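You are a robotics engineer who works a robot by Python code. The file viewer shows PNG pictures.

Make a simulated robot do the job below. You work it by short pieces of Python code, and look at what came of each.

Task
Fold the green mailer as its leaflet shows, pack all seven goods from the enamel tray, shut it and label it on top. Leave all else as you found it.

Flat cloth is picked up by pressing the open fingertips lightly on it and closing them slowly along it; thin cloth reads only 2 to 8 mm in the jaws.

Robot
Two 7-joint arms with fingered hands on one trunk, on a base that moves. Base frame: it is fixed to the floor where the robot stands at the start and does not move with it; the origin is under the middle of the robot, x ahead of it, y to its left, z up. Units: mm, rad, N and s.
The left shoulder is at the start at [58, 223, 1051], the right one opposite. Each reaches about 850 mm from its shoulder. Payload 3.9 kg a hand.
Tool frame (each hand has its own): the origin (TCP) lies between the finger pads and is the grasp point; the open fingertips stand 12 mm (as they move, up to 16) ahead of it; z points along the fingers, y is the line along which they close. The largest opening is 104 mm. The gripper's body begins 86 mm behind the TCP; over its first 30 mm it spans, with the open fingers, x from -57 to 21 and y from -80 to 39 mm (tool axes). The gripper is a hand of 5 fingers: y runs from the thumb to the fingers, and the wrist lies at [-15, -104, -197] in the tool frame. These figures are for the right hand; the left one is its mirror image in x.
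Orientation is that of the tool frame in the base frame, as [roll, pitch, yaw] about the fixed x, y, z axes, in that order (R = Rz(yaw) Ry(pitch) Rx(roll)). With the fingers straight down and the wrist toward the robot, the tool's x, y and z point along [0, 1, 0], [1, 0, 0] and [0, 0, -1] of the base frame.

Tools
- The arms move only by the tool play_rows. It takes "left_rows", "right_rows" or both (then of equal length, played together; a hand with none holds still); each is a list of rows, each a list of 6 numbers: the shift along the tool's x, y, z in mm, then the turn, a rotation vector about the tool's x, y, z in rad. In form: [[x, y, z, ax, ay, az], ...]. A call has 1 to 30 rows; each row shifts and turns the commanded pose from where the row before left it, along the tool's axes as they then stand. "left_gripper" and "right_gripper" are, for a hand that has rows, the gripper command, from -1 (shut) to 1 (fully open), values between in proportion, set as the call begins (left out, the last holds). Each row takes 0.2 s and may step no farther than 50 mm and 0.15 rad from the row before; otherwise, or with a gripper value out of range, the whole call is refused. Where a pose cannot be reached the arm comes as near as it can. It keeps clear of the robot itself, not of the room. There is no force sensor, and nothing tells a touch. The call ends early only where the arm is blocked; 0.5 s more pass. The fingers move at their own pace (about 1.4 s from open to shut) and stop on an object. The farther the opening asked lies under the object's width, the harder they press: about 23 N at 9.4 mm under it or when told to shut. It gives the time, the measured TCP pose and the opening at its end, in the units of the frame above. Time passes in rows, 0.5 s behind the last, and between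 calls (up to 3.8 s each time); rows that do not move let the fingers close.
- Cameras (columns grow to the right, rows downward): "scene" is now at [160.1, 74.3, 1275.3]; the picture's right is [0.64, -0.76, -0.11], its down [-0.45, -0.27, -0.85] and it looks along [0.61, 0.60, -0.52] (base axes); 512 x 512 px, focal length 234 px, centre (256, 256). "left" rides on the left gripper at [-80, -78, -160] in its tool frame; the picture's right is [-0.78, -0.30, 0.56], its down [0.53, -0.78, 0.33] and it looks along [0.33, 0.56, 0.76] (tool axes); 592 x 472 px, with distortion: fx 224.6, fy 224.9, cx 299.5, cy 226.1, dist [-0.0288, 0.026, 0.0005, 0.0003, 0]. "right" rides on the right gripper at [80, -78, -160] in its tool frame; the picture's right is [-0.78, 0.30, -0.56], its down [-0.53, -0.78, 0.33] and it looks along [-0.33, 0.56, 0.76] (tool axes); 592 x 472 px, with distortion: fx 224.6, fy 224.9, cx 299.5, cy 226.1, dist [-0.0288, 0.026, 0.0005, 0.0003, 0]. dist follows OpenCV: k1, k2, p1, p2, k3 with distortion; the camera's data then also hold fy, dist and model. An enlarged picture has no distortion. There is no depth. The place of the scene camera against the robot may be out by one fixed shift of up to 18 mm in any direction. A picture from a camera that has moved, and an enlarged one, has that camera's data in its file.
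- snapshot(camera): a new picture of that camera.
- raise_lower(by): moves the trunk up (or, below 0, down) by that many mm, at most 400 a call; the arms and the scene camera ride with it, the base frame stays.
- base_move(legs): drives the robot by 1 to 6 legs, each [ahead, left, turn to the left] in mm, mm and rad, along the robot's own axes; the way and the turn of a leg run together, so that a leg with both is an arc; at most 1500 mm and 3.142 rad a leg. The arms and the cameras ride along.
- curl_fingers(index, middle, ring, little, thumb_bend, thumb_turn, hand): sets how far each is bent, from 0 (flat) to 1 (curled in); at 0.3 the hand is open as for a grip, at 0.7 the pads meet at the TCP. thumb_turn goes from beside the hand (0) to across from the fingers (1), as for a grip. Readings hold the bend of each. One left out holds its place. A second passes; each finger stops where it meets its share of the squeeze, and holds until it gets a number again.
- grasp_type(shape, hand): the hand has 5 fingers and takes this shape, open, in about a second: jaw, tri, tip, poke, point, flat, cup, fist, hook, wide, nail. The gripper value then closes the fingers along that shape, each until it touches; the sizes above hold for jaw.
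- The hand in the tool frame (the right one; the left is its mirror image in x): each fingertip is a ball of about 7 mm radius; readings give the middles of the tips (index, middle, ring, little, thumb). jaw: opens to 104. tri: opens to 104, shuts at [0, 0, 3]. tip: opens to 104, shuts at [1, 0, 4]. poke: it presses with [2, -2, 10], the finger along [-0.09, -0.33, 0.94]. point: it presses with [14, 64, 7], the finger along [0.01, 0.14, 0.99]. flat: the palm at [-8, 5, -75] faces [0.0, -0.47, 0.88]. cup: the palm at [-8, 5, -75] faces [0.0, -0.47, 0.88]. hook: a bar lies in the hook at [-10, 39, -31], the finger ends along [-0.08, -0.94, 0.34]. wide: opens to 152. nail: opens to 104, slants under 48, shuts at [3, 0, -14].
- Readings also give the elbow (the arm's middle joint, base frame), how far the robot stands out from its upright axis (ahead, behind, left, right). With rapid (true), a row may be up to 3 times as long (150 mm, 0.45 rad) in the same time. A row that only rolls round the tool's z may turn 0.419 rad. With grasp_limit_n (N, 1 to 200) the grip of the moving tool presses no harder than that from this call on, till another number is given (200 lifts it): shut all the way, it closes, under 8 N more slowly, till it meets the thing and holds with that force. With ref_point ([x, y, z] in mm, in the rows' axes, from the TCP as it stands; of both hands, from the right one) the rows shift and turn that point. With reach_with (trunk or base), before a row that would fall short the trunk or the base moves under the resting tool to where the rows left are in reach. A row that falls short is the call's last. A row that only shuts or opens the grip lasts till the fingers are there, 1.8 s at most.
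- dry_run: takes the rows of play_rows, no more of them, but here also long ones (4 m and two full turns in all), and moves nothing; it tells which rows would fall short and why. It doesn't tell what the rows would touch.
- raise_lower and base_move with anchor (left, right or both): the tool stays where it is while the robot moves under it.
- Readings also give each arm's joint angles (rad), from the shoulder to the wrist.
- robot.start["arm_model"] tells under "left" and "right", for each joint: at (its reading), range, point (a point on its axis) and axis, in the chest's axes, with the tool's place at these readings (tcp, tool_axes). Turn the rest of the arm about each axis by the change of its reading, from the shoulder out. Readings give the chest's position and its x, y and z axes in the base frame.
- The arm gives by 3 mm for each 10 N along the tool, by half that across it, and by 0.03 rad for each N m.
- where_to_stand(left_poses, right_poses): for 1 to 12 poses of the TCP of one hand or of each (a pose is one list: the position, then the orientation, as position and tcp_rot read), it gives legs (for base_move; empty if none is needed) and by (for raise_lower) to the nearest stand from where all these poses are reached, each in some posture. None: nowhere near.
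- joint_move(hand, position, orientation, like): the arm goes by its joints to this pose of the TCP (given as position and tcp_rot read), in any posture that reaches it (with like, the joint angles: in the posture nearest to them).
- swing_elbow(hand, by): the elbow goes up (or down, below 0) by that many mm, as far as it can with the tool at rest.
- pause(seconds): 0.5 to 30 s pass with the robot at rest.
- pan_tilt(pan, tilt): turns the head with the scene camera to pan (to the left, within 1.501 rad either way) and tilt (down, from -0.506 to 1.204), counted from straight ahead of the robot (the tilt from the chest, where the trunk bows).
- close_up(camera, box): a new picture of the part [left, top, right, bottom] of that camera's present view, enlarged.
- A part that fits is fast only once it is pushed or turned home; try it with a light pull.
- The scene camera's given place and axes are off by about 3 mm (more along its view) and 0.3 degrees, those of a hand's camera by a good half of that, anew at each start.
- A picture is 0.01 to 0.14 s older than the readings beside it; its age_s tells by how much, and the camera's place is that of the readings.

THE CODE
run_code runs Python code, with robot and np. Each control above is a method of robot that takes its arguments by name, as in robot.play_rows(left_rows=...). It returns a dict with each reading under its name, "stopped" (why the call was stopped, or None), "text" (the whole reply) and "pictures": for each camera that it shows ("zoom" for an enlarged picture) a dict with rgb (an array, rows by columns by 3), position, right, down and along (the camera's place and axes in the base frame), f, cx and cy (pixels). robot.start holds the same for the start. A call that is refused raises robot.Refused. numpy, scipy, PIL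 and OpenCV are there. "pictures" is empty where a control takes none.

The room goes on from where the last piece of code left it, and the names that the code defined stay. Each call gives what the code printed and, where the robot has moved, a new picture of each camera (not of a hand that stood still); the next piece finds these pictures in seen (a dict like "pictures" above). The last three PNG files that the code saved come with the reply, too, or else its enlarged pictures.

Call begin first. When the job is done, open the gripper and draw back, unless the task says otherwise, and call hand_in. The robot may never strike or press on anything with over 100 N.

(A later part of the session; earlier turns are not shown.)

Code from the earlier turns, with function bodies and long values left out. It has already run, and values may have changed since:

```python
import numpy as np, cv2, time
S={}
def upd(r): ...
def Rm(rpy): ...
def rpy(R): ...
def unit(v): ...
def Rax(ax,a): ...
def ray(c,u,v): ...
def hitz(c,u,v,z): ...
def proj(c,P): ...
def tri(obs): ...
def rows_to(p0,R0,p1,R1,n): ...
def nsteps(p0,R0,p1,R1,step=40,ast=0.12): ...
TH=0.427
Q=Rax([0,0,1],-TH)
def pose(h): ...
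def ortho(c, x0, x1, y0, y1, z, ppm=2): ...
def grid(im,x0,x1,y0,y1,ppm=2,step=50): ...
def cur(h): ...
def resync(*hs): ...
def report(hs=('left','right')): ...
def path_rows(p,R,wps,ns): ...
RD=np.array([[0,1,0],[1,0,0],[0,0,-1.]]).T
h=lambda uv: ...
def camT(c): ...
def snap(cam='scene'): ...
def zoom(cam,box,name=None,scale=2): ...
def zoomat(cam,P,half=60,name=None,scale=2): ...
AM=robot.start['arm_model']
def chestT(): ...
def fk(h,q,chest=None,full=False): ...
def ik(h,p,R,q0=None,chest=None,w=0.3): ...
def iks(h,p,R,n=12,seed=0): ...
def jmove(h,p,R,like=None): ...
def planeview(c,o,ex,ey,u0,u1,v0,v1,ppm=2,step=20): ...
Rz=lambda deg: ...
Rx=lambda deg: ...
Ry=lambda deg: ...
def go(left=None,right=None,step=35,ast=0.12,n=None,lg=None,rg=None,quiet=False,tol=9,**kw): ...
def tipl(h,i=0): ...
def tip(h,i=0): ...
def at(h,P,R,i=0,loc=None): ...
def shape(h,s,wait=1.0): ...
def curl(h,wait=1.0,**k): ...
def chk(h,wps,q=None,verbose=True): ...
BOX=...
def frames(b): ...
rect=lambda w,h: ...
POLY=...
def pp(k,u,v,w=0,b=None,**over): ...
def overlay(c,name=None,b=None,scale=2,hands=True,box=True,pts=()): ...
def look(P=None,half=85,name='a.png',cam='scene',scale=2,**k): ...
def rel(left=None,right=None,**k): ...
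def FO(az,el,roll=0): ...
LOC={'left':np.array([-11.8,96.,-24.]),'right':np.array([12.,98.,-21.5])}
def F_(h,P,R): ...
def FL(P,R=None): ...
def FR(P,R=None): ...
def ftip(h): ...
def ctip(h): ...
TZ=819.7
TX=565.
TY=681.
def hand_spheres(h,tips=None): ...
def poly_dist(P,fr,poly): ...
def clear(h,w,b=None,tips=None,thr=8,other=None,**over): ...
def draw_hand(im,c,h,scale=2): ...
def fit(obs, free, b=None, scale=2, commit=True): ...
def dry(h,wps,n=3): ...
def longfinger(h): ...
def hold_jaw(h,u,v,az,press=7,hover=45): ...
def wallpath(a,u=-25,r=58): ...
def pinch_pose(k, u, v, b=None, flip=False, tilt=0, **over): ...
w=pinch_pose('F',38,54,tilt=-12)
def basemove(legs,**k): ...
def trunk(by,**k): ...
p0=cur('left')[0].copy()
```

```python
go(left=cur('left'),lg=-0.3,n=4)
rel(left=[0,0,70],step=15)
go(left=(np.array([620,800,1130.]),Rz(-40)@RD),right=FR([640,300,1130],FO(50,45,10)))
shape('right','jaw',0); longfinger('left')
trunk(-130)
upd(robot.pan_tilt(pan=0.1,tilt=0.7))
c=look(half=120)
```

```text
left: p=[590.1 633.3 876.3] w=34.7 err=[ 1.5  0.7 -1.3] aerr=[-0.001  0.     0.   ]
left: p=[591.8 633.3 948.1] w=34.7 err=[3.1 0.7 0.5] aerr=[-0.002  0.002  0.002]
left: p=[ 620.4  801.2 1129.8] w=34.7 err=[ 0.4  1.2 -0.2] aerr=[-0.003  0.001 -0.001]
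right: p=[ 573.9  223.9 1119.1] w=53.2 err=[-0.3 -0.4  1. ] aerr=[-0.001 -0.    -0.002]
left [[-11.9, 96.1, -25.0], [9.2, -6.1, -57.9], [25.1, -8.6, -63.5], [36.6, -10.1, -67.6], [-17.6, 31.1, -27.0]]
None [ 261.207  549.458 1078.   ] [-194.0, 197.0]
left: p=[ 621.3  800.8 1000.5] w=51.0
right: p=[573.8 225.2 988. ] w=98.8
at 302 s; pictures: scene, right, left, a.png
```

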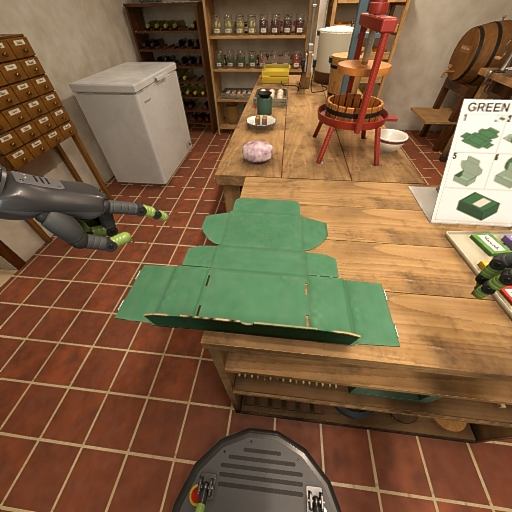

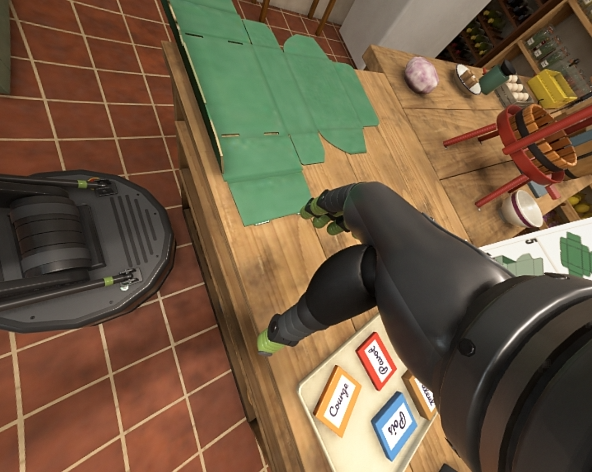

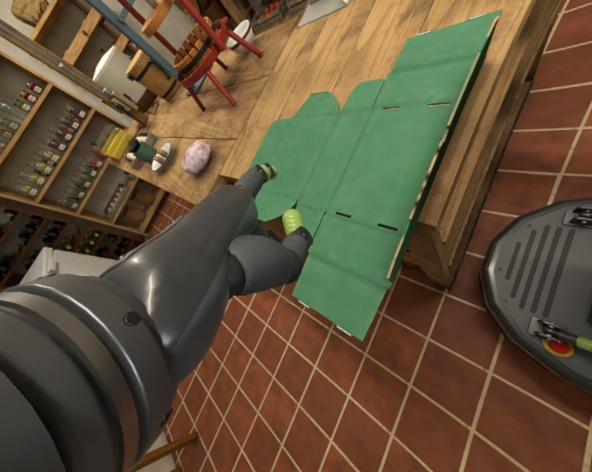

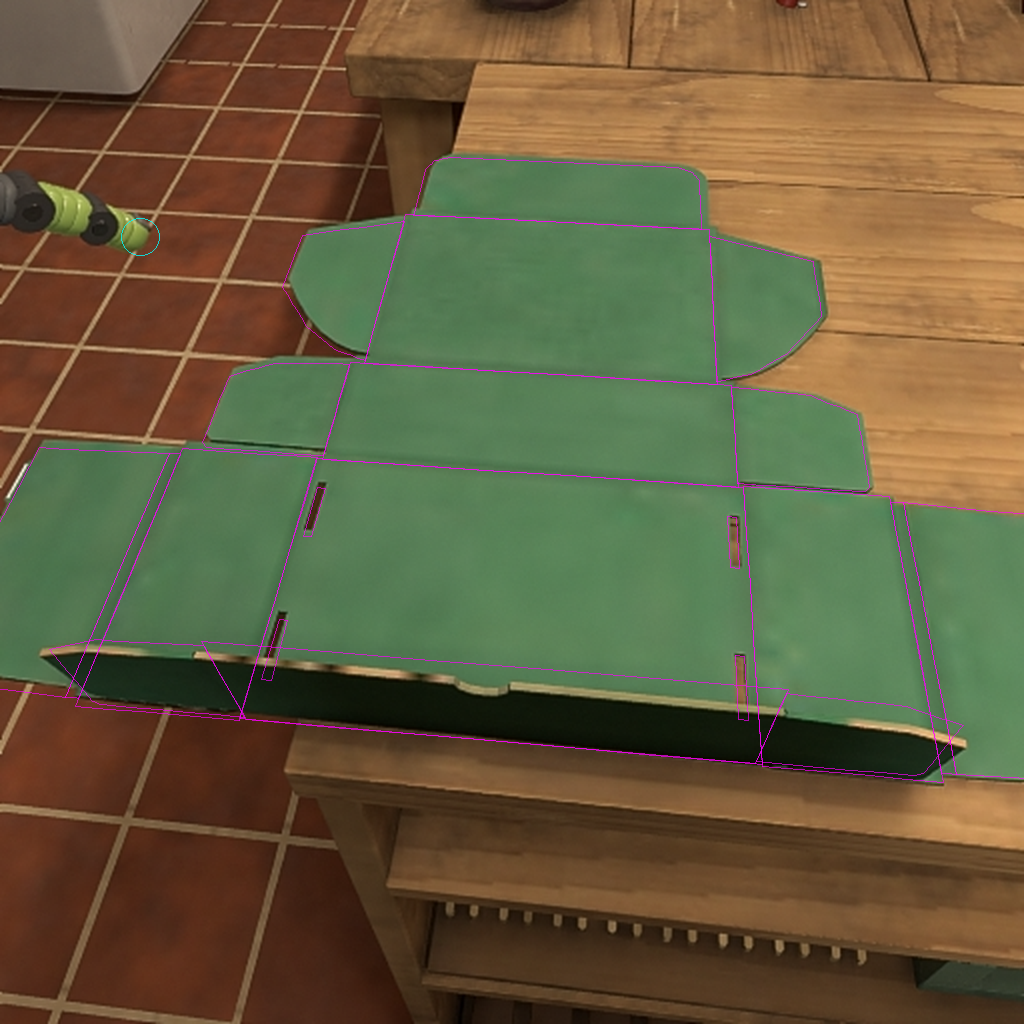

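```python
obs=[(c,(276,634),'base',112,-41),(c,(316,506),'base',112,41),(c,(741,683),'base',-112,-41),(c,(735,541),'base',-112,41),(c,(195,655),'F',116.2,78.5),(c,(785,712),'F',-116.2,78.5)]
b=fit(obs,['x','y','yaw','F'])
lib6=r'''
from scipy.optimize import minimize
OBST=[]  # (lo,hi) boxes
def clear_all(h,w,b,tips=None,other=None,skip=()):
    p,R=w; nm,C,r=hand_spheres(h,tips); P=p+C@R.T
    dx=np.maximum(TX-P[:,0],0); dy=np.maximum(P[:,1]-TY,0); dz=P[:,2]-TZ
    D={'table':np.where((dx==0)&(dy==0),dz,np.sqrt(dx**2+dy**2+np.maximum(dz,0)**2))-r}
    for i,(lo,hi) in enumerate(OBST): D['obst%d'%i]=np.linalg.norm(np.maximum(np.maximum(np.array(lo)-P,P-np.array(hi)),0),axis=1)-r
    Fm=frames(b)
    for k in POLY:
        if k not in skip: D[k]=poly_dist(P,Fm[k],POLY[k])-r
    if other is not None:
        oh='left' if h=='right' else 'right'; n2,C2,r2=hand_spheres(oh); P2=other[0]+C2@other[1].T
        D['hand']=(np.linalg.norm(P[:,None]-P2,axis=2)-r2).min(1)-r
    return np.array(nm),D
def minclear(h,w,b,excl=('indexT',),**k):
    nm,D=clear_all(h,w,b,**k); m=~np.isin(nm,excl); out=[]
    for kk,d in D.items():
        i=np.argmin(np.where(m,d,1e9)); out.append((round(float(d[i]),1),kk+':'+nm[i]))
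    return sorted(out)[:3]
def optori(h,P,b,x0,q0=None,other=None,want=12,wreg=0.004,loc=None,excl=('indexT','index2'),verbose=True,skip=()):
    rg=np.array(AM[h]['range']); st={'q':np.array(S[h+'_joint angles']) if q0 is None else q0}
    loc=LOC[h] if loc is None else loc
    def cost(x):
        w=at(h,P,FO(*x),loc=loc); nm,D=clear_all(h,w,b,other=other,skip=skip); d=np.min(np.array(list(D.values())),0)
        c=(np.maximum(want-d[~np.isin(nm,excl)],0)**2).sum()*0.05+(np.maximum(0.5-d[nm=='index2'],0)**2).sum()*0.5
        cp,cR=chestT(); sh=cp+cR@np.array(AM[h]['point'][1]); wr=w[0]+w[1]@np.array([15 if h=='left' else -15,-104,-197.])
        L=np.linalg.norm(wr-sh); c+=max(L-600,0)**2*0.05+max(260-L,0)**2*0.05
        return c+wreg*((np.array(x)-np.array(x0))**2).sum()
    s=minimize(cost,x0,method='Nelder-Mead',options=dict(xatol=.5,fatol=.02,initial_simplex=np.array(x0)+np.vstack([np.zeros(3),12*np.eye(3)])))
    w=at(h,P,FO(*s.x),loc=loc); q,e=ik(h,w[0],w[1],st['q'])
    if verbose: print(np.round(P),s.x.round(),'ik %.1f'%e,q.round(2),minclear(h,w,b,excl=excl,other=other,skip=skip),minclear(h,w,b,other=other,skip=skip)[0])
    return s.x,w,q
'''
open('/workdir/lib6.py','w').write(lib6); exec(lib6)
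holdR=(pp('base',-10,5)+[0,0,10],Rz(90)@RD); chk('right',holdR)
x=[-85,-10,0]; q=None; PATH=[]
for a,u,v in [(-14,100,20),(0,100,20),(10,98,20),(20,85,20),(35,75,20),(50,70,20),(65,70,20),(80,70,20),(95,70,20)]:
    bb=dict(BOX,B=max(a,0)); P=pp('lid',u,v,-10,B=a)
    x,w,q=optori('left',P,bb,x,q,other=holdR); PATH.append((a,P,x,w))
```

```text
{'x': 672.7, 'y': 592.15, 'yaw': -0.7, 'F': 80.11} res mm [2.3 1.8 0.9 1.1 0.5 0.3]
right [678. 582. 832.] err 51.9 [-1.12  2.54  1.06  2.   -1.19  0.42  2.69] margin 0.03 elbow [ 570.  152. 1148.]
[842. 690. 789.] [-73.  -4.   1.] ik 0.0 [ 0.81  0.44 -0.33  0.76  1.98 -1.37 -1.73] [(24.9, 'BL:palm'), (29.0, 'L3:cam'), (29.3, 'WL:index1')] (10.3, 'table:index2')
[848. 690. 812.] [-71. -10.   0.] ik 0.0 [ 0.79  0.42 -0.27  0.77  2.05 -1.36 -1.75] [(11.2, 'WL:index1'), (11.6, 'BL:index1'), (21.9, 'B:index1')] (3.3, 'WL:index2')
[848. 688. 829.] [-71. -14.  -1.] ik 0.0 [ 0.78  0.4  -0.24  0.76  2.08 -1.38 -1.74] [(11.4, 'BL:index1'), (11.5, 'WL:index1'), (20.0, 'B:index1')] (3.5, 'WL:index2')
[845. 675. 845.] [-71. -20.  -1.] ik 0.0 [ 0.77  0.35 -0.21  0.76  2.13 -1.39 -1.77] [(11.3, 'WL:index1'), (11.8, 'BL:index1'), (12.6, 'B:index1')] (3.8, 'lid:index2')
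[836. 665. 869.] [-77. -21.   5.] ik 0.0 [ 0.83  0.34 -0.23  0.75  2.13 -1.45 -1.82] [(9.1, 'WL:index1'), (9.9, 'B:index1'), (9.9, 'table:thumbT')] (3.5, 'lid:index2')
[820. 660. 889.] [-83. -22.  12.] ik 0.0 [ 0.86  0.33 -0.23  0.75  2.14 -1.52 -1.89] [(8.9, 'WL:index1'), (9.0, 'lid:index1'), (9.8, 'B:index1')] (3.5, 'lid:index2')
[801. 661. 905.] [-88. -27.  14.] ik 0.0 [ 0.86  0.32 -0.21  0.75  2.18 -1.6  -1.9 ] [(9.2, 'WL:index1'), (9.3, 'lid:index1'), (9.6, 'B:index1')] (3.7, 'lid:index2')
[777. 661. 915.] [-95. -28.  19.] ik 0.0 [ 0.87  0.31 -0.22  0.75  2.2  -1.69 -1.94] [(9.3, 'WL:index1'), (9.3, 'lid:index1'), (9.4, 'B:index1')] (3.8, 'lid:index2')
[752. 661. 919.] [-103.  -27.   25.] ik 0.0 [ 0.89  0.31 -0.23  0.75  2.19 -1.78 -2.  ] [(9.4, 'lid:index1'), (9.5, 'B:index1'), (9.5, 'WL:index1')] (3.9, 'lid:index2')
at 302 s; pictures: none, as the robot has not moved
```

```python
print(S['right_joint angles'],S['left_joint angles'])
print(dry('right',[(holdR[0]+[0,0,110],holdR[1]),holdR]))
for x_ in iks('right',*holdR,n=10): print(x_)
```

```text
[0.298, 2.55, -0.412, 2.176, -0.103, 0.761, 2.077] [1.082, 1.218, -0.332, 2.281, 1.663, -1.562, 0.262]
right hand would fall short: row 3, 4, 5, 6 (row 3: joint 1, 2 at its end (1 is at the shoulder); short by 29.0 mm and 0.07 rad; another posture of the arm reaches the last pose; with reach_with the robot looks for a place from which the rows are in reach)
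(0.22808309729553367, array([ 1.11 ,  0.34 , -0.952,  1.802, -1.843,  1.426,  2.774]), array([567.389, 231.287, 904.689]))
(0.23930180411500723, array([ 1.847,  0.45 , -1.882,  1.802, -1.271,  0.684,  2.763]), array([ 602.469,  199.278, 1108.15 ]))
(0.5711877991273564, array([ 1.101,  0.335, -0.941,  1.802,  1.291, -1.436, -0.37 ]), array([566.44 , 232.729, 902.411]))
(0.5118453556171696, array([ 1.053,  0.299, -0.876,  1.802,  1.249, -1.495, -0.389]), array([560.85 , 243.192, 889.011]))
(0.03000000000000025, array([ 0.748, -0.126, -0.38 ,  1.802,  0.779, -1.977, -0.688]), array([501.708, 373.824, 817.624]))
(0.03000000000000025, array([ 0.748, -0.126, -0.38 ,  1.802,  0.779, -1.977, -0.688]), array([501.71 , 373.822, 817.625]))
at 302 s; pictures: scene
```

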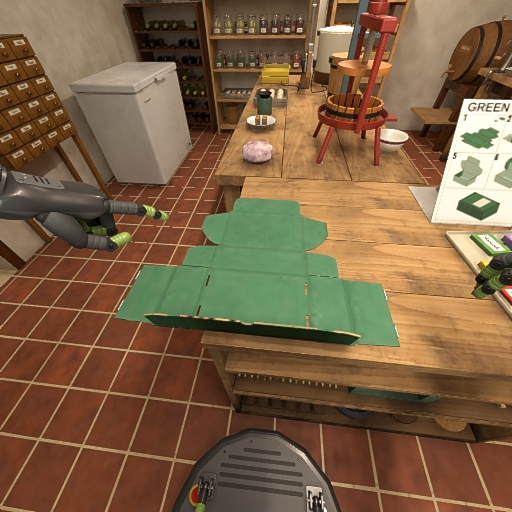

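```python
rel(right=[0,0,70])
tgt=(np.array([620,300,1040.]),Rz(70)@RD)
q,e=ik('right',*tgt,q0=np.array([1.4,0.7,-1.1,2.0,1.5,-1.4,-0.2])); print(q,e,fk('right',q,full=True)[2][3])
r=jmove('right',*tgt,like=q)
chk('right',holdR)
print(dry('right',[(holdR[0]+[0,0,110],holdR[1]),holdR]))
```

```text
right: p=[ 574.6  224.5 1058.7] w=98.8 err=[-0.7 -0.2  0.6] aerr=[-0.    -0.004  0.002]
[ 1.539  1.235 -0.765  2.045  2.051 -1.551 -0.287] 0.00043164491343746284 [ 424.58    19.479 1063.153]
right: p=[ 620.9  300.  1039.6] w=98.8 err=[ 0.9 -0.  -0.4] aerr=[ 0.003  0.001 -0.001]
None [1.56, 1.257, -0.812, 2.044, 2.059, -1.525, -0.311]
right [678. 582. 832.] err 0.0 [ 1.33  0.45 -1.24  1.8   1.46 -1.18 -0.32] margin 0.71 elbow [586. 201. 967.]
every row is in reach
at 307 s; pictures: scene, right
```

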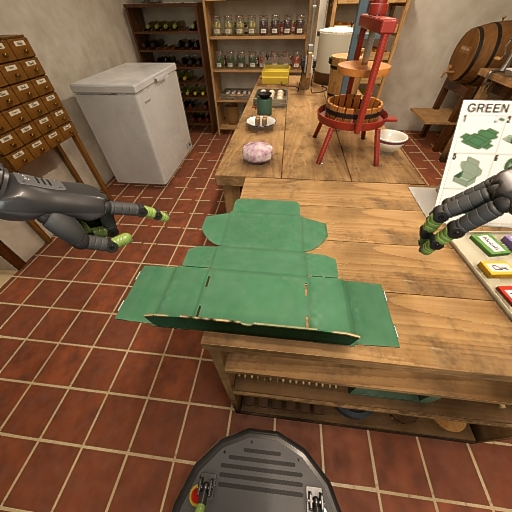

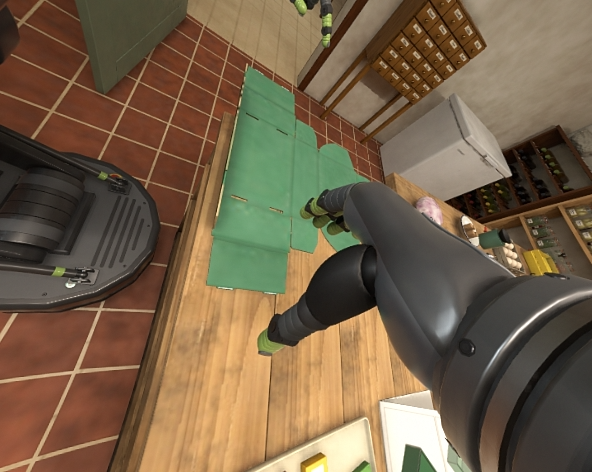

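```python
def arm_clear(h,w=None,q=None,b=None):
    if w is None: 
        el=Q@np.array(S[h+'_elbow']); p,R=pose(h)
    else:
        q,e=ik(h,w[0],w[1],q); el=fk(h,q,full=True)[2][3]; p,R=w
    wr=p+R@np.array([15 if h=='left' else -15,-104,-197.]); P=np.linspace(el,wr,10); Fm=frames(b or BOX)
    out=[(round(float(poly_dist(P,Fm[k],POLY[k]).min()-52)),k) for k in POLY]
    dx=np.maximum(TX-P[:,0],0); dy=np.maximum(P[:,1]-TY,0); dz=np.maximum(P[:,2]-TZ,0); out.append((round(float(np.sqrt(dx**2+dy**2+dz**2).min()-55)),'table'))
    return sorted(out)[:2],el.round()
go(right=(holdR[0]+[0,0,120],holdR[1]))
hold_jaw('right',-10,8,90,press=4,hover=30)
pre=[FL([800,830,960],FO(-60,15,0)),FL([835,815,860],FO(-66,0,0)),FL([835,815,780],FO(-68,-4,0)),FL([842,750,780],FO(-73,-4,0)),PATH[0][3]]
for w in pre+[p[3] for p in PATH[1:4]]: print(minclear('left',w,BOX),arm_clear('left',w))
print(dry('left',pre+[p[3] for p in PATH[1:]],n=2))
```

```text
right: p=[680.4 583.3 950.6] w=98.8 err=[ 2.8  1.2 -1.2] aerr=[-0.006 -0.001 -0.002]
right: p=[680.8 583.  862.4] w=98.8 err=[0.2 1.  0.1] aerr=[-0.005  0.007  0.002]
right: p=[681.3 582.5 833.8] w=95.8 err=[0.8 0.5 5.5] aerr=[ 0.016 -0.003 -0.   ]
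[(103.6, 'L3:thumb2'), (134.8, 'L2:thumbT'), (138.4, 'L:thumbT')] ([(187, 'L3'), (235, 'FL')], array([ 417., 1037.,  921.]))
[(45.5, 'L3:thumb2'), (55.5, 'BL:index2'), (79.9, 'L2:thumbT')] ([(94, 'L3'), (163, 'L2')], array([464., 972., 872.]))
[(57.4, 'BL:index2'), (67.4, 'L3:palm'), (85.1, 'WL:index2')] ([(57, 'L3'), (122, 'FL')], array([517., 939., 892.]))
[(37.5, 'BL:index2'), (41.3, 'WL:index2'), (60.4, 'B:index2')] ([(17, 'L3'), (86, 'L2')], array([527., 908., 879.]))
[(10.3, 'table:index2'), (24.9, 'BL:palm'), (25.4, 'WL:index2')] ([(-3, 'L3'), (72, 'L2')], array([500., 906., 850.]))
[(3.3, 'WL:index2'), (3.4, 'lid:index2'), (10.1, 'table:index2')] ([(-6, 'L3'), (69, 'L2')], array([496., 904., 846.]))
[(-7.0, 'WL:index2'), (-2.1, 'lid:index2'), (1.2, 'BL:index1')] ([(-7, 'L3'), (68, 'L2')], array([497., 905., 847.]))
[(-7.5, 'BL:index1'), (0.9, 'WL:index1'), (4.7, 'B:index1')] ([(-29, 'L3'), (42, 'L2')], array([498., 874., 832.]))
every row is in reach
at 315 s; pictures: scene, right
```

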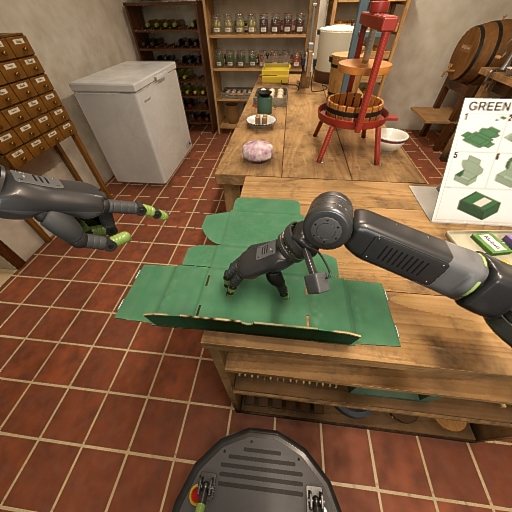

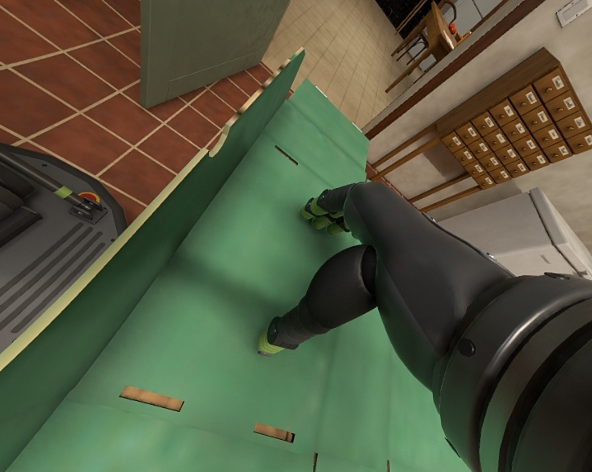

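```python
go(left=pre[:3],step=25)
print(arm_clear('left'))
r=upd(robot.swing_elbow(hand='left',by=90)); print(r['stopped'],arm_clear('left'),S['left_joint angles']); report(('left',))
upd(robot.pan_tilt(pan=0.35,tilt=0.7))
```

```text
left: p=[826.  870.1 698.4] w=51.0 err=[0.2 0.9 1.5] aerr=[0.002 0.001 0.003]
([(58, 'L3'), (125, 'L2')], array([507., 940., 882.]))
None ([(83, 'L3'), (152, 'FL')], array([507., 966., 909.])) [1.002, 0.681, -1.004, 0.447, 2.7, -1.438, -2.0]
left: p=[826.  869.9 698.2] w=51.0 err=[0.2 0.7 1.3] aerr=[0.002 0.001 0.003]
at 324 s; pictures: scene, right, left
```

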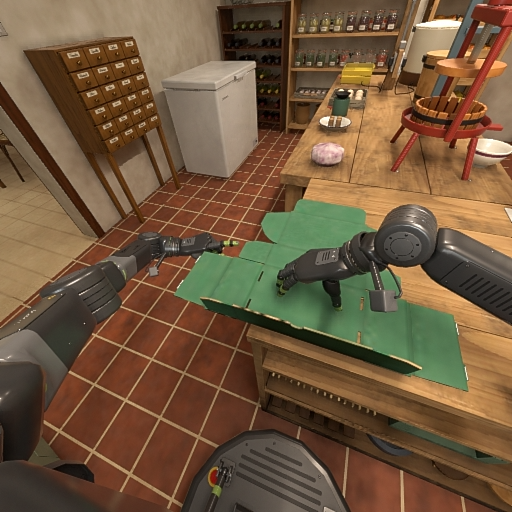

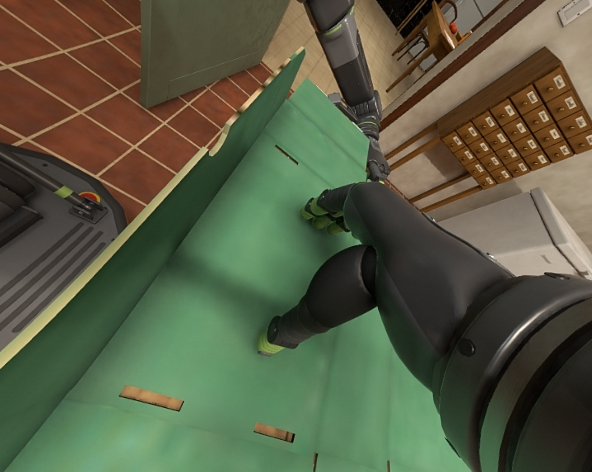

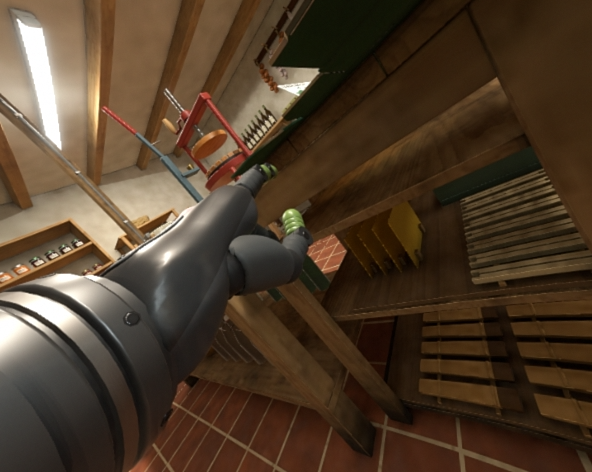

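```python
def lidpath(a,u=99,v=20,off=-10):
    az=np.interp(a,[0,20,50,80,95,130],[-71,-72,-82,-93,-100,-112]); el=np.interp(a,[-14,0,20,50,95],[-4,-9,-14,-17,-15]); ro=np.interp(a,[20,50,95],[0,10,22])
    return FL(pp('lid',u,v,off,B=a),FO(az,el,ro))
for a in (-14,0,10,20,35,50,65,80,95):
    w=lidpath(a); print(a,minclear('left',w,dict(BOX,B=max(a,0)),excl=('indexT','index2')),arm_clear('left',w))
go(left=[pre[3],lidpath(-14)],step=15); print(arm_clear('left'))
go(left=[lidpath(a) for a in (0,10,20)],step=6); print(arm_clear('left'),tipl('left'))
c=look([780,650,840],half=130,b=dict(BOX,B=17))
```

```text
-14 [(24.5, 'BL:palm'), (27.9, 'L3:cam'), (29.6, 'WL:index1')] ([(28, 'L3'), (104, 'L2')], array([502., 961., 894.]))
0 [(10.1, 'WL:index1'), (10.8, 'BL:index1'), (20.7, 'B:index1')] ([(24, 'L3'), (100, 'L2')], array([506., 953., 891.]))
10 [(10.0, 'BL:index1'), (10.0, 'WL:index1'), (17.2, 'L3:cam')] ([(23, 'L3'), (99, 'L2')], array([507., 952., 892.]))
20 [(8.9, 'BL:index1'), (9.9, 'WL:index1'), (10.2, 'L3:cam')] ([(23, 'L3'), (98, 'L2')], array([506., 954., 892.]))
35 [(2.2, 'L3:cam'), (8.3, 'BL:index1'), (8.6, 'WL:index1')] ([(24, 'L3'), (100, 'L2')], array([515., 952., 901.]))
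50 [(0.5, 'L3:cam'), (8.2, 'WL:index1'), (8.4, 'BL:index1')] ([(27, 'L3'), (102, 'L2')], array([518., 953., 906.]))
65 [(5.1, 'L3:cam'), (7.8, 'WL:index1'), (9.3, 'BL:index1')] ([(36, 'L3'), (108, 'L2')], array([519., 960., 915.]))
80 [(8.4, 'WL:index1'), (10.8, 'BL:index1'), (12.5, 'L3:cam')] ([(43, 'L3'), (111, 'L2')], array([518., 965., 920.]))
95 [(10.5, 'WL:index1'), (12.7, 'BL:index1'), (17.7, 'L3:cam')] ([(43, 'L3'), (110, 'L2')], array([522., 963., 924.]))
left: p=[832.9 744.9 705.6] w=51.0 err=[-3.1  1.2 -0. ] aerr=[ 0.005  0.002 -0.001]
([(25, 'L3'), (101, 'L2')], array([489., 951., 871.]))
left: p=[842.6 730.5 754.8] w=45.7 err=[-1.9  1.3  0.6] aerr=[0.007 0.    0.005]
([(19, 'L3'), (95, 'L2')], array([491., 944., 867.])) [-10.5  90.6 -18.2]
at 329 s; pictures: scene, left, a.png
```

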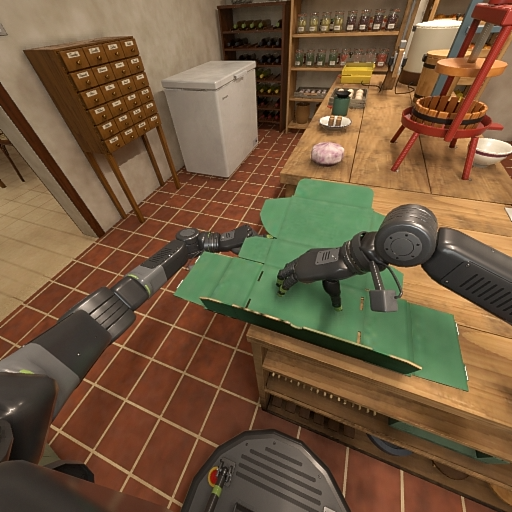

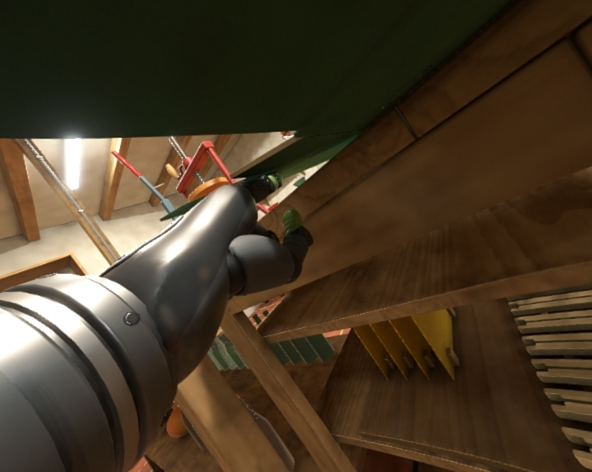

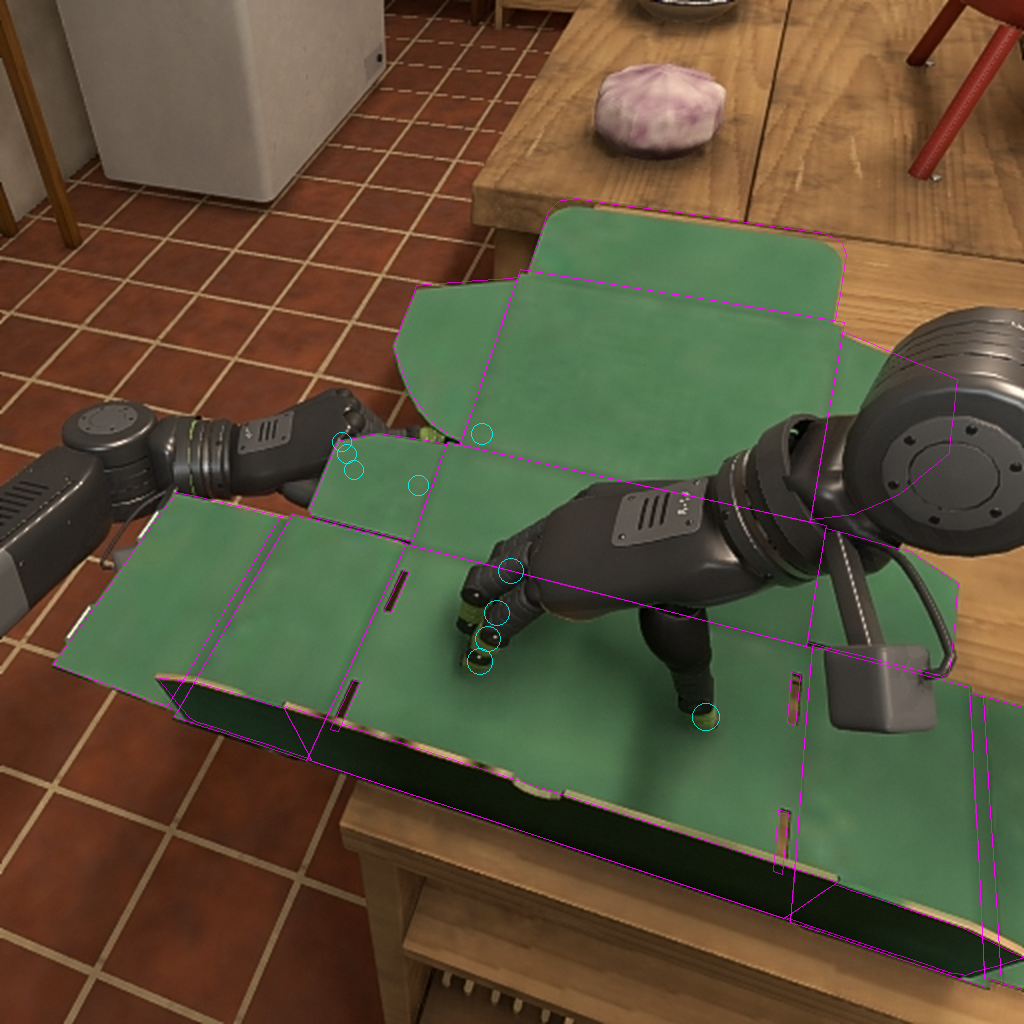

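```python
def lidpath(a,u=99,v=20,off=-10):
    az=np.interp(a,[0,20,50,80,95,130],[-71,-74,-84,-94,-100,-112]); el=np.interp(a,[-14,0,20,50,95],[-4,-9,-15,-22,-19]); ro=np.interp(a,[20,50,95],[0,6,18])
    return FL(pp('lid',u,v,off,B=a),FO(az,el,ro))
for a in (35,50,65,80,95):
    w=lidpath(a); print(a,minclear('left',w,dict(BOX,B=a-4),excl=('indexT','index2')),minclear('right',cur('right'),dict(BOX,B=a-4),skip=('base',),excl=('indexT','index2','middleT','middle2','ringT','thumbT','thumb2','ring2'))[:1])
go(left=[lidpath(a) for a in (30,40,50,60)],step=6); print(arm_clear('left'),tipl('left'))
c=look([780,650,880],half=130,b=dict(BOX,B=56))
go(left=[lidpath(a) for a in (70,80,89)],step=6); print(arm_clear('left'),tipl('left'))
c=look([750,650,900],half=150,b=dict(BOX,B=86),name='b.png')
```

```text
35 [(9.1, 'WL:index1'), (9.3, 'BL:index1'), (10.5, 'L3:cam')] [(20.3, 'table:littleT')]
50 [(8.5, 'L3:cam'), (9.2, 'BL:index1'), (9.8, 'WL:index1')] [(20.3, 'table:littleT')]
65 [(4.2, 'L3:cam'), (7.6, 'BL:index1'), (8.6, 'WL:index1')] [(20.3, 'table:littleT')]
80 [(6.5, 'BL:index1'), (7.3, 'L3:cam'), (8.1, 'WL:index1')] [(20.3, 'table:littleT')]
95 [(5.8, 'BL:index1'), (8.3, 'WL:index1'), (11.8, 'L3:cam')] [(2.6, 'WR:wrist')]
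left: p=[830.2 718.9 806.8] w=49.6 err=[-0.1  0.9 -0.7] aerr=[ 0.006  0.004 -0.002]
([(12, 'L3'), (84, 'L2')], array([524., 920., 881.])) [ -7.9  93.7 -21.9]
left: p=[799.3 718.6 831.3] w=48.7 err=[-1.1  1.4  1.4] aerr=[-0.001  0.009  0.002]
([(23, 'L3'), (94, 'L2')], array([518., 933., 883.])) [ -9.7  93.5 -20.5]
at 336 s; pictures: scene, right, left, a.png, b.png
```

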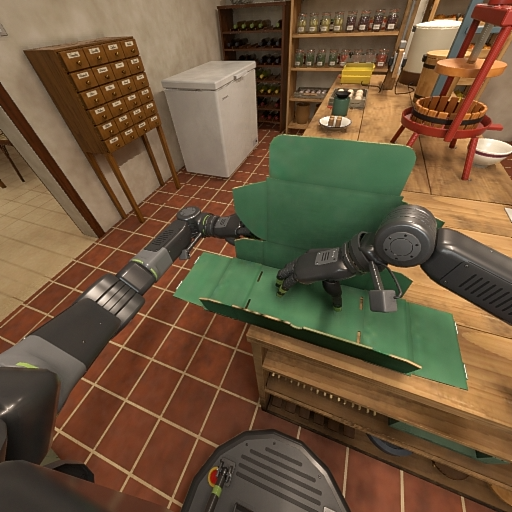

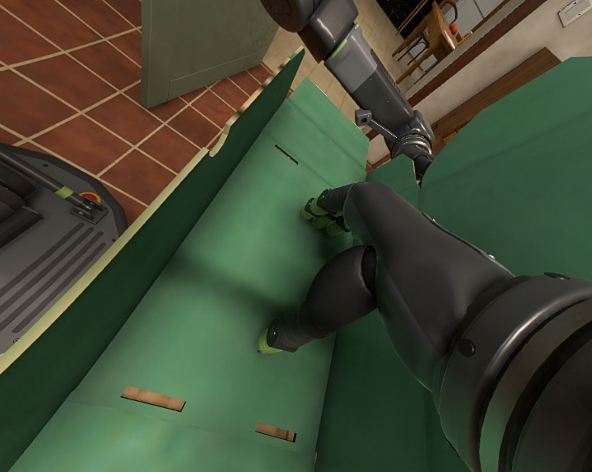

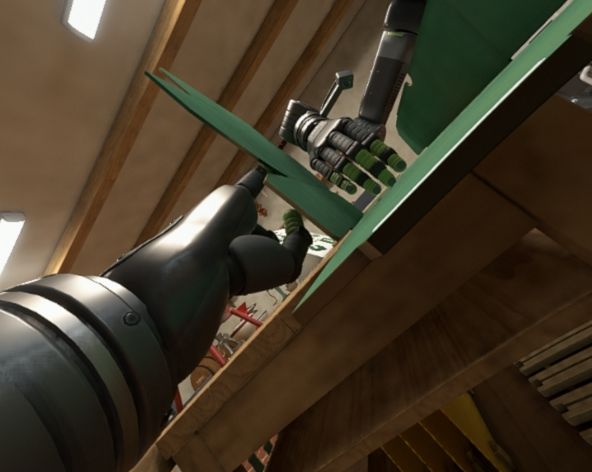

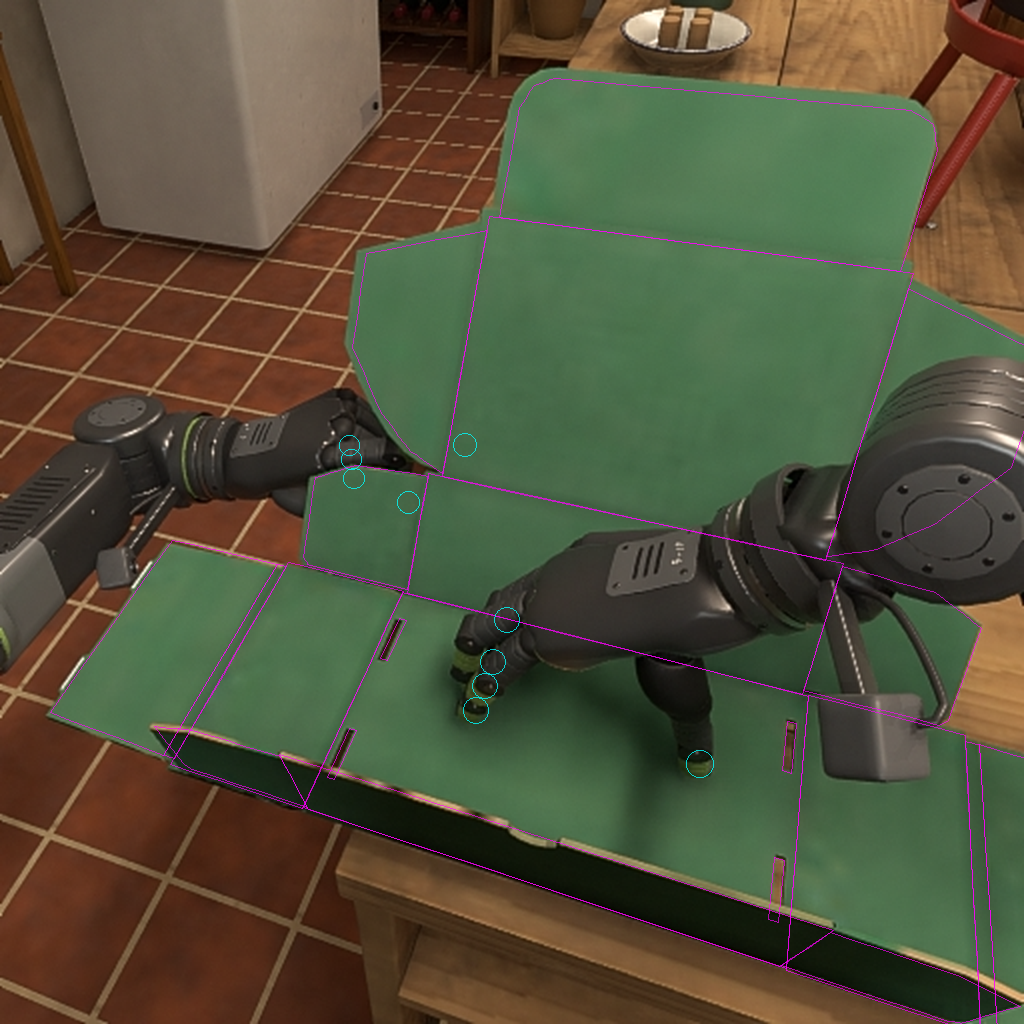

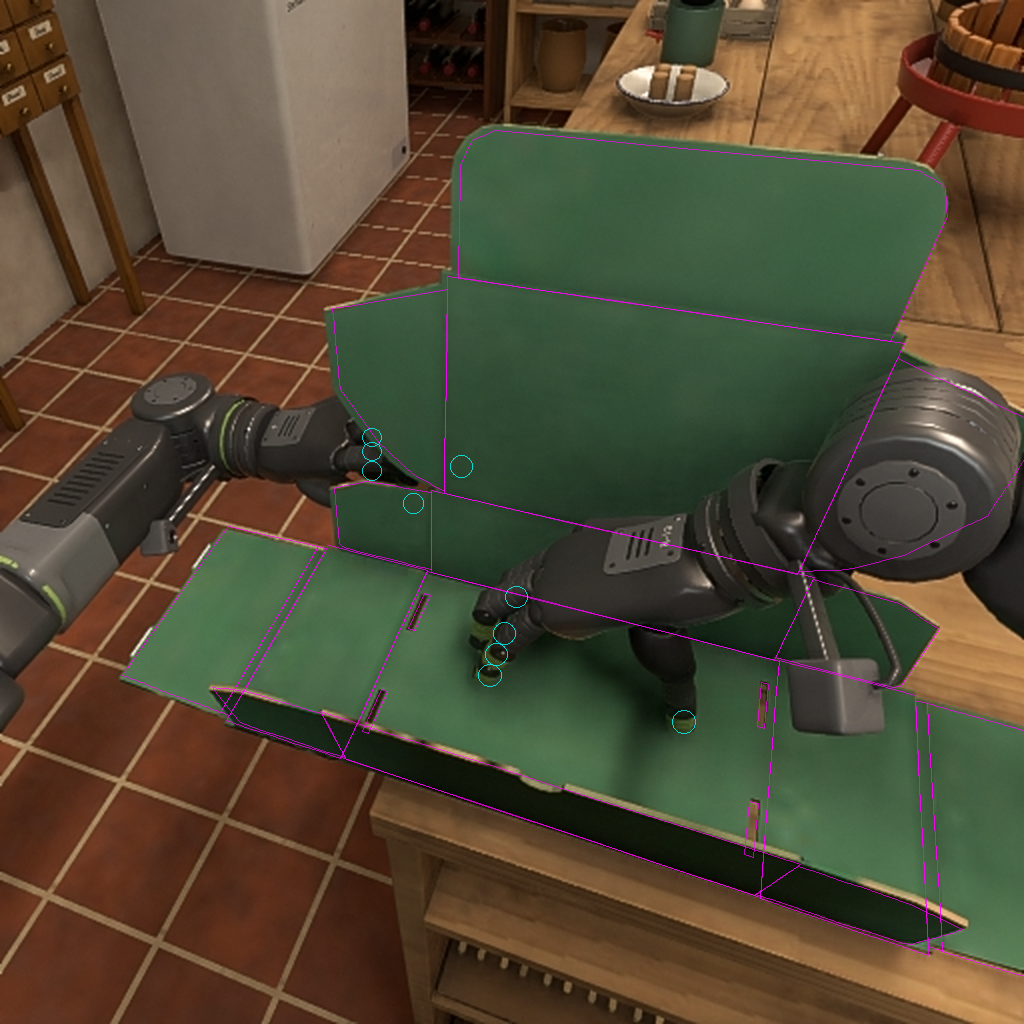

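```python
go(left=[lidpath(a) for a in (80,70,60,50,40)],step=10)
c=look([780,620,880],half=150,b=dict(BOX,B=50),name='b.png')
for u,v in [(-205,-20),(-215,-20),(-225,-20),(-215,-30),(-205,-35)]:
    w=(pp('base',u,v)+[0,0,10],Rz(90)@RD)
    print(u,v,[minclear('right',w,dict(BOX,B=a),skip=('base','R','R2','R3'),excl=('indexT','index2','middleT','middle2','ringT','thumbT','thumb2','ring2'))[:2] for a in (110,130)])
```

```text
left: p=[842.8 722.  782.6] w=53.5 err=[-0.9  0.8  0. ] aerr=[ 0.004 -0.002 -0.001]
-205 -20 [[(16.1, 'WR:palm'), (21.0, 'BR:little1')], [(-2.7, 'WR:palm'), (-0.5, 'BR:little2')]]
-215 -20 [[(22.4, 'BR:little1'), (23.3, 'WR:palm')], [(2.4, 'BR:little2'), (5.5, 'WR:palm')]]
-225 -20 [[(23.8, 'table:littleT'), (24.3, 'BR:little2')], [(4.6, 'BR:little2'), (14.0, 'WR:palm')]]
-215 -30 [[(23.8, 'table:littleT'), (26.7, 'WR:palm')], [(3.8, 'WR:palm'), (11.7, 'BR:little2')]]
-205 -35 [[(23.5, 'WR:palm'), (23.8, 'table:littleT')], [(-2.0, 'WR:palm'), (14.4, 'BR:little2')]]
at 341 s; pictures: scene, left, b.png
```

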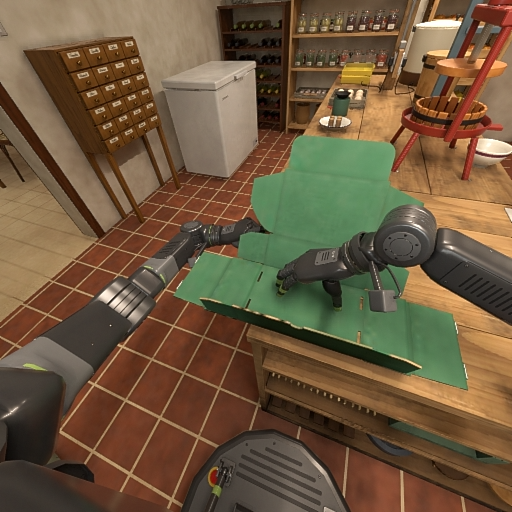

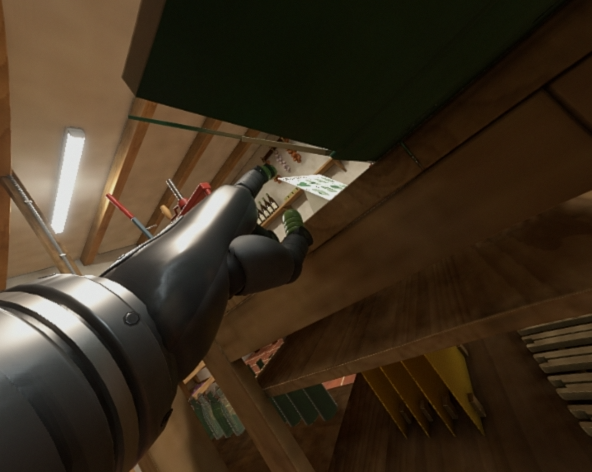

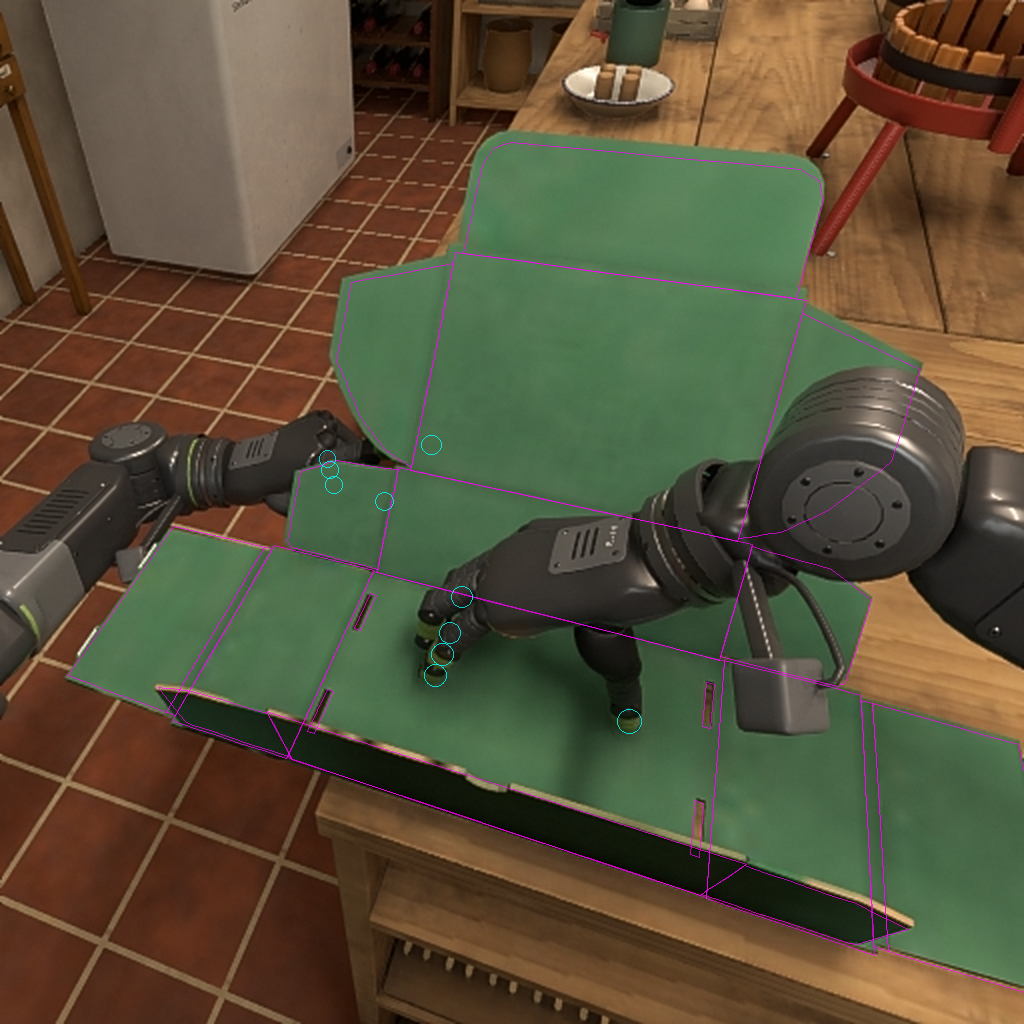

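```python
BOX['B']=51
rel(right=[0,0,25],step=8)
P=pp('base',-215,-30)
go(right=[(np.array([P[0]+5,P[1]+100,862]),None),(np.array([P[0],P[1],862]),None)],rg=0.75)
hold_jaw('right',-215,-30,90,press=5,hover=25); print(S['right_fingertips'])
x=[-94,-20,14]; q=None; PATH=[]
for a,u,v in [(80,97,22),(95,95,22),(110,95,22),(120,95,22),(130,95,22)]:
    bb=dict(BOX,B=a-2); P=pp('lid',u,v,-10,B=a)
    x,w,q=optori('left',P,bb,x,q,other=cur('right')); PATH.append((a,P,x,w)); print(arm_clear('left',w,b=bb))
c=look([720,560,880],half=170)
```

```text
right: p=[680.4 581.9 853.8] w=95.0 err=[-0.2 -0.2  0.5] aerr=[-0.002  0.003  0.001]
right: p=[638.1 379.4 861. ] w=92.7 err=[-2.   1.9 -1. ] aerr=[-0.002  0.003  0.002]
right: p=[638.4 377.7 854.8] w=92.7 err=[-1.6  0.2 -2.5] aerr=[0.    0.003 0.002]
right: p=[639.  378.4 834.5] w=90.5 err=[-1.1  0.9  7.2] aerr=[ 0.018 -0.005  0.003]
[[6.3, 55.6, 4.1], [-11.4, 52.4, 2.9], [-26.4, 53.3, 0.2], [-42.0, 50.9, -16.2], [-0.3, -53.8, 3.1]]
[778. 688. 917.] [-97. -18.  15.] ik 0.0 [ 1.    0.49 -0.57  0.75  2.38 -1.66 -1.91] [(7.1, 'WL:index1'), (11.8, 'L3:cam'), (12.2, 'BL:index1')] (0.5, 'lid:index2')
([(23, 'L3'), (89, 'L2')], array([533., 918., 895.]))
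[752. 686. 921.] [-105.  -13.   17.] ik 0.0 [ 1.06  0.5  -0.62  0.75  2.32 -1.77 -1.91] [(9.8, 'WL:index1'), (12.0, 'BL:thumbT'), (19.4, 'B:thumbT')] (1.2, 'lid:index2')
([(36, 'L3'), (91, 'FL')], array([543., 919., 910.]))
[727. 686. 918.] [-113.   -6.   23.] ik 0.0 [ 1.09  0.51 -0.65  0.82  2.27 -1.82 -2.  ] [(11.0, 'BL:thumbT'), (13.3, 'WL:index1'), (19.1, 'B:thumbT')] (2.0, 'lid:index2')
([(51, 'L3'), (96, 'BL')], array([546., 924., 920.]))
[710. 687. 912.] [-117.   -1.   28.] ik 0.0 [ 1.11  0.53 -0.67  0.89  2.22 -1.84 -2.07] [(11.5, 'BL:thumbT'), (16.1, 'WL:index1'), (19.2, 'B:thumbT')] (2.6, 'lid:index2')
([(61, 'L3'), (97, 'BL')], array([547., 927., 924.]))
[695. 687. 904.] [-121.    4.   32.] ik 0.0 [ 1.12  0.55 -0.69  0.97  2.17 -1.85 -2.12] [(11.4, 'BL:thumbT'), (18.4, 'WL:index1'), (18.6, 'B:thumbT')] (3.2, 'lid:index2')
([(69, 'L3'), (99, 'WL')], array([545., 932., 927.]))
at 349 s; pictures: scene, right, a.png
```

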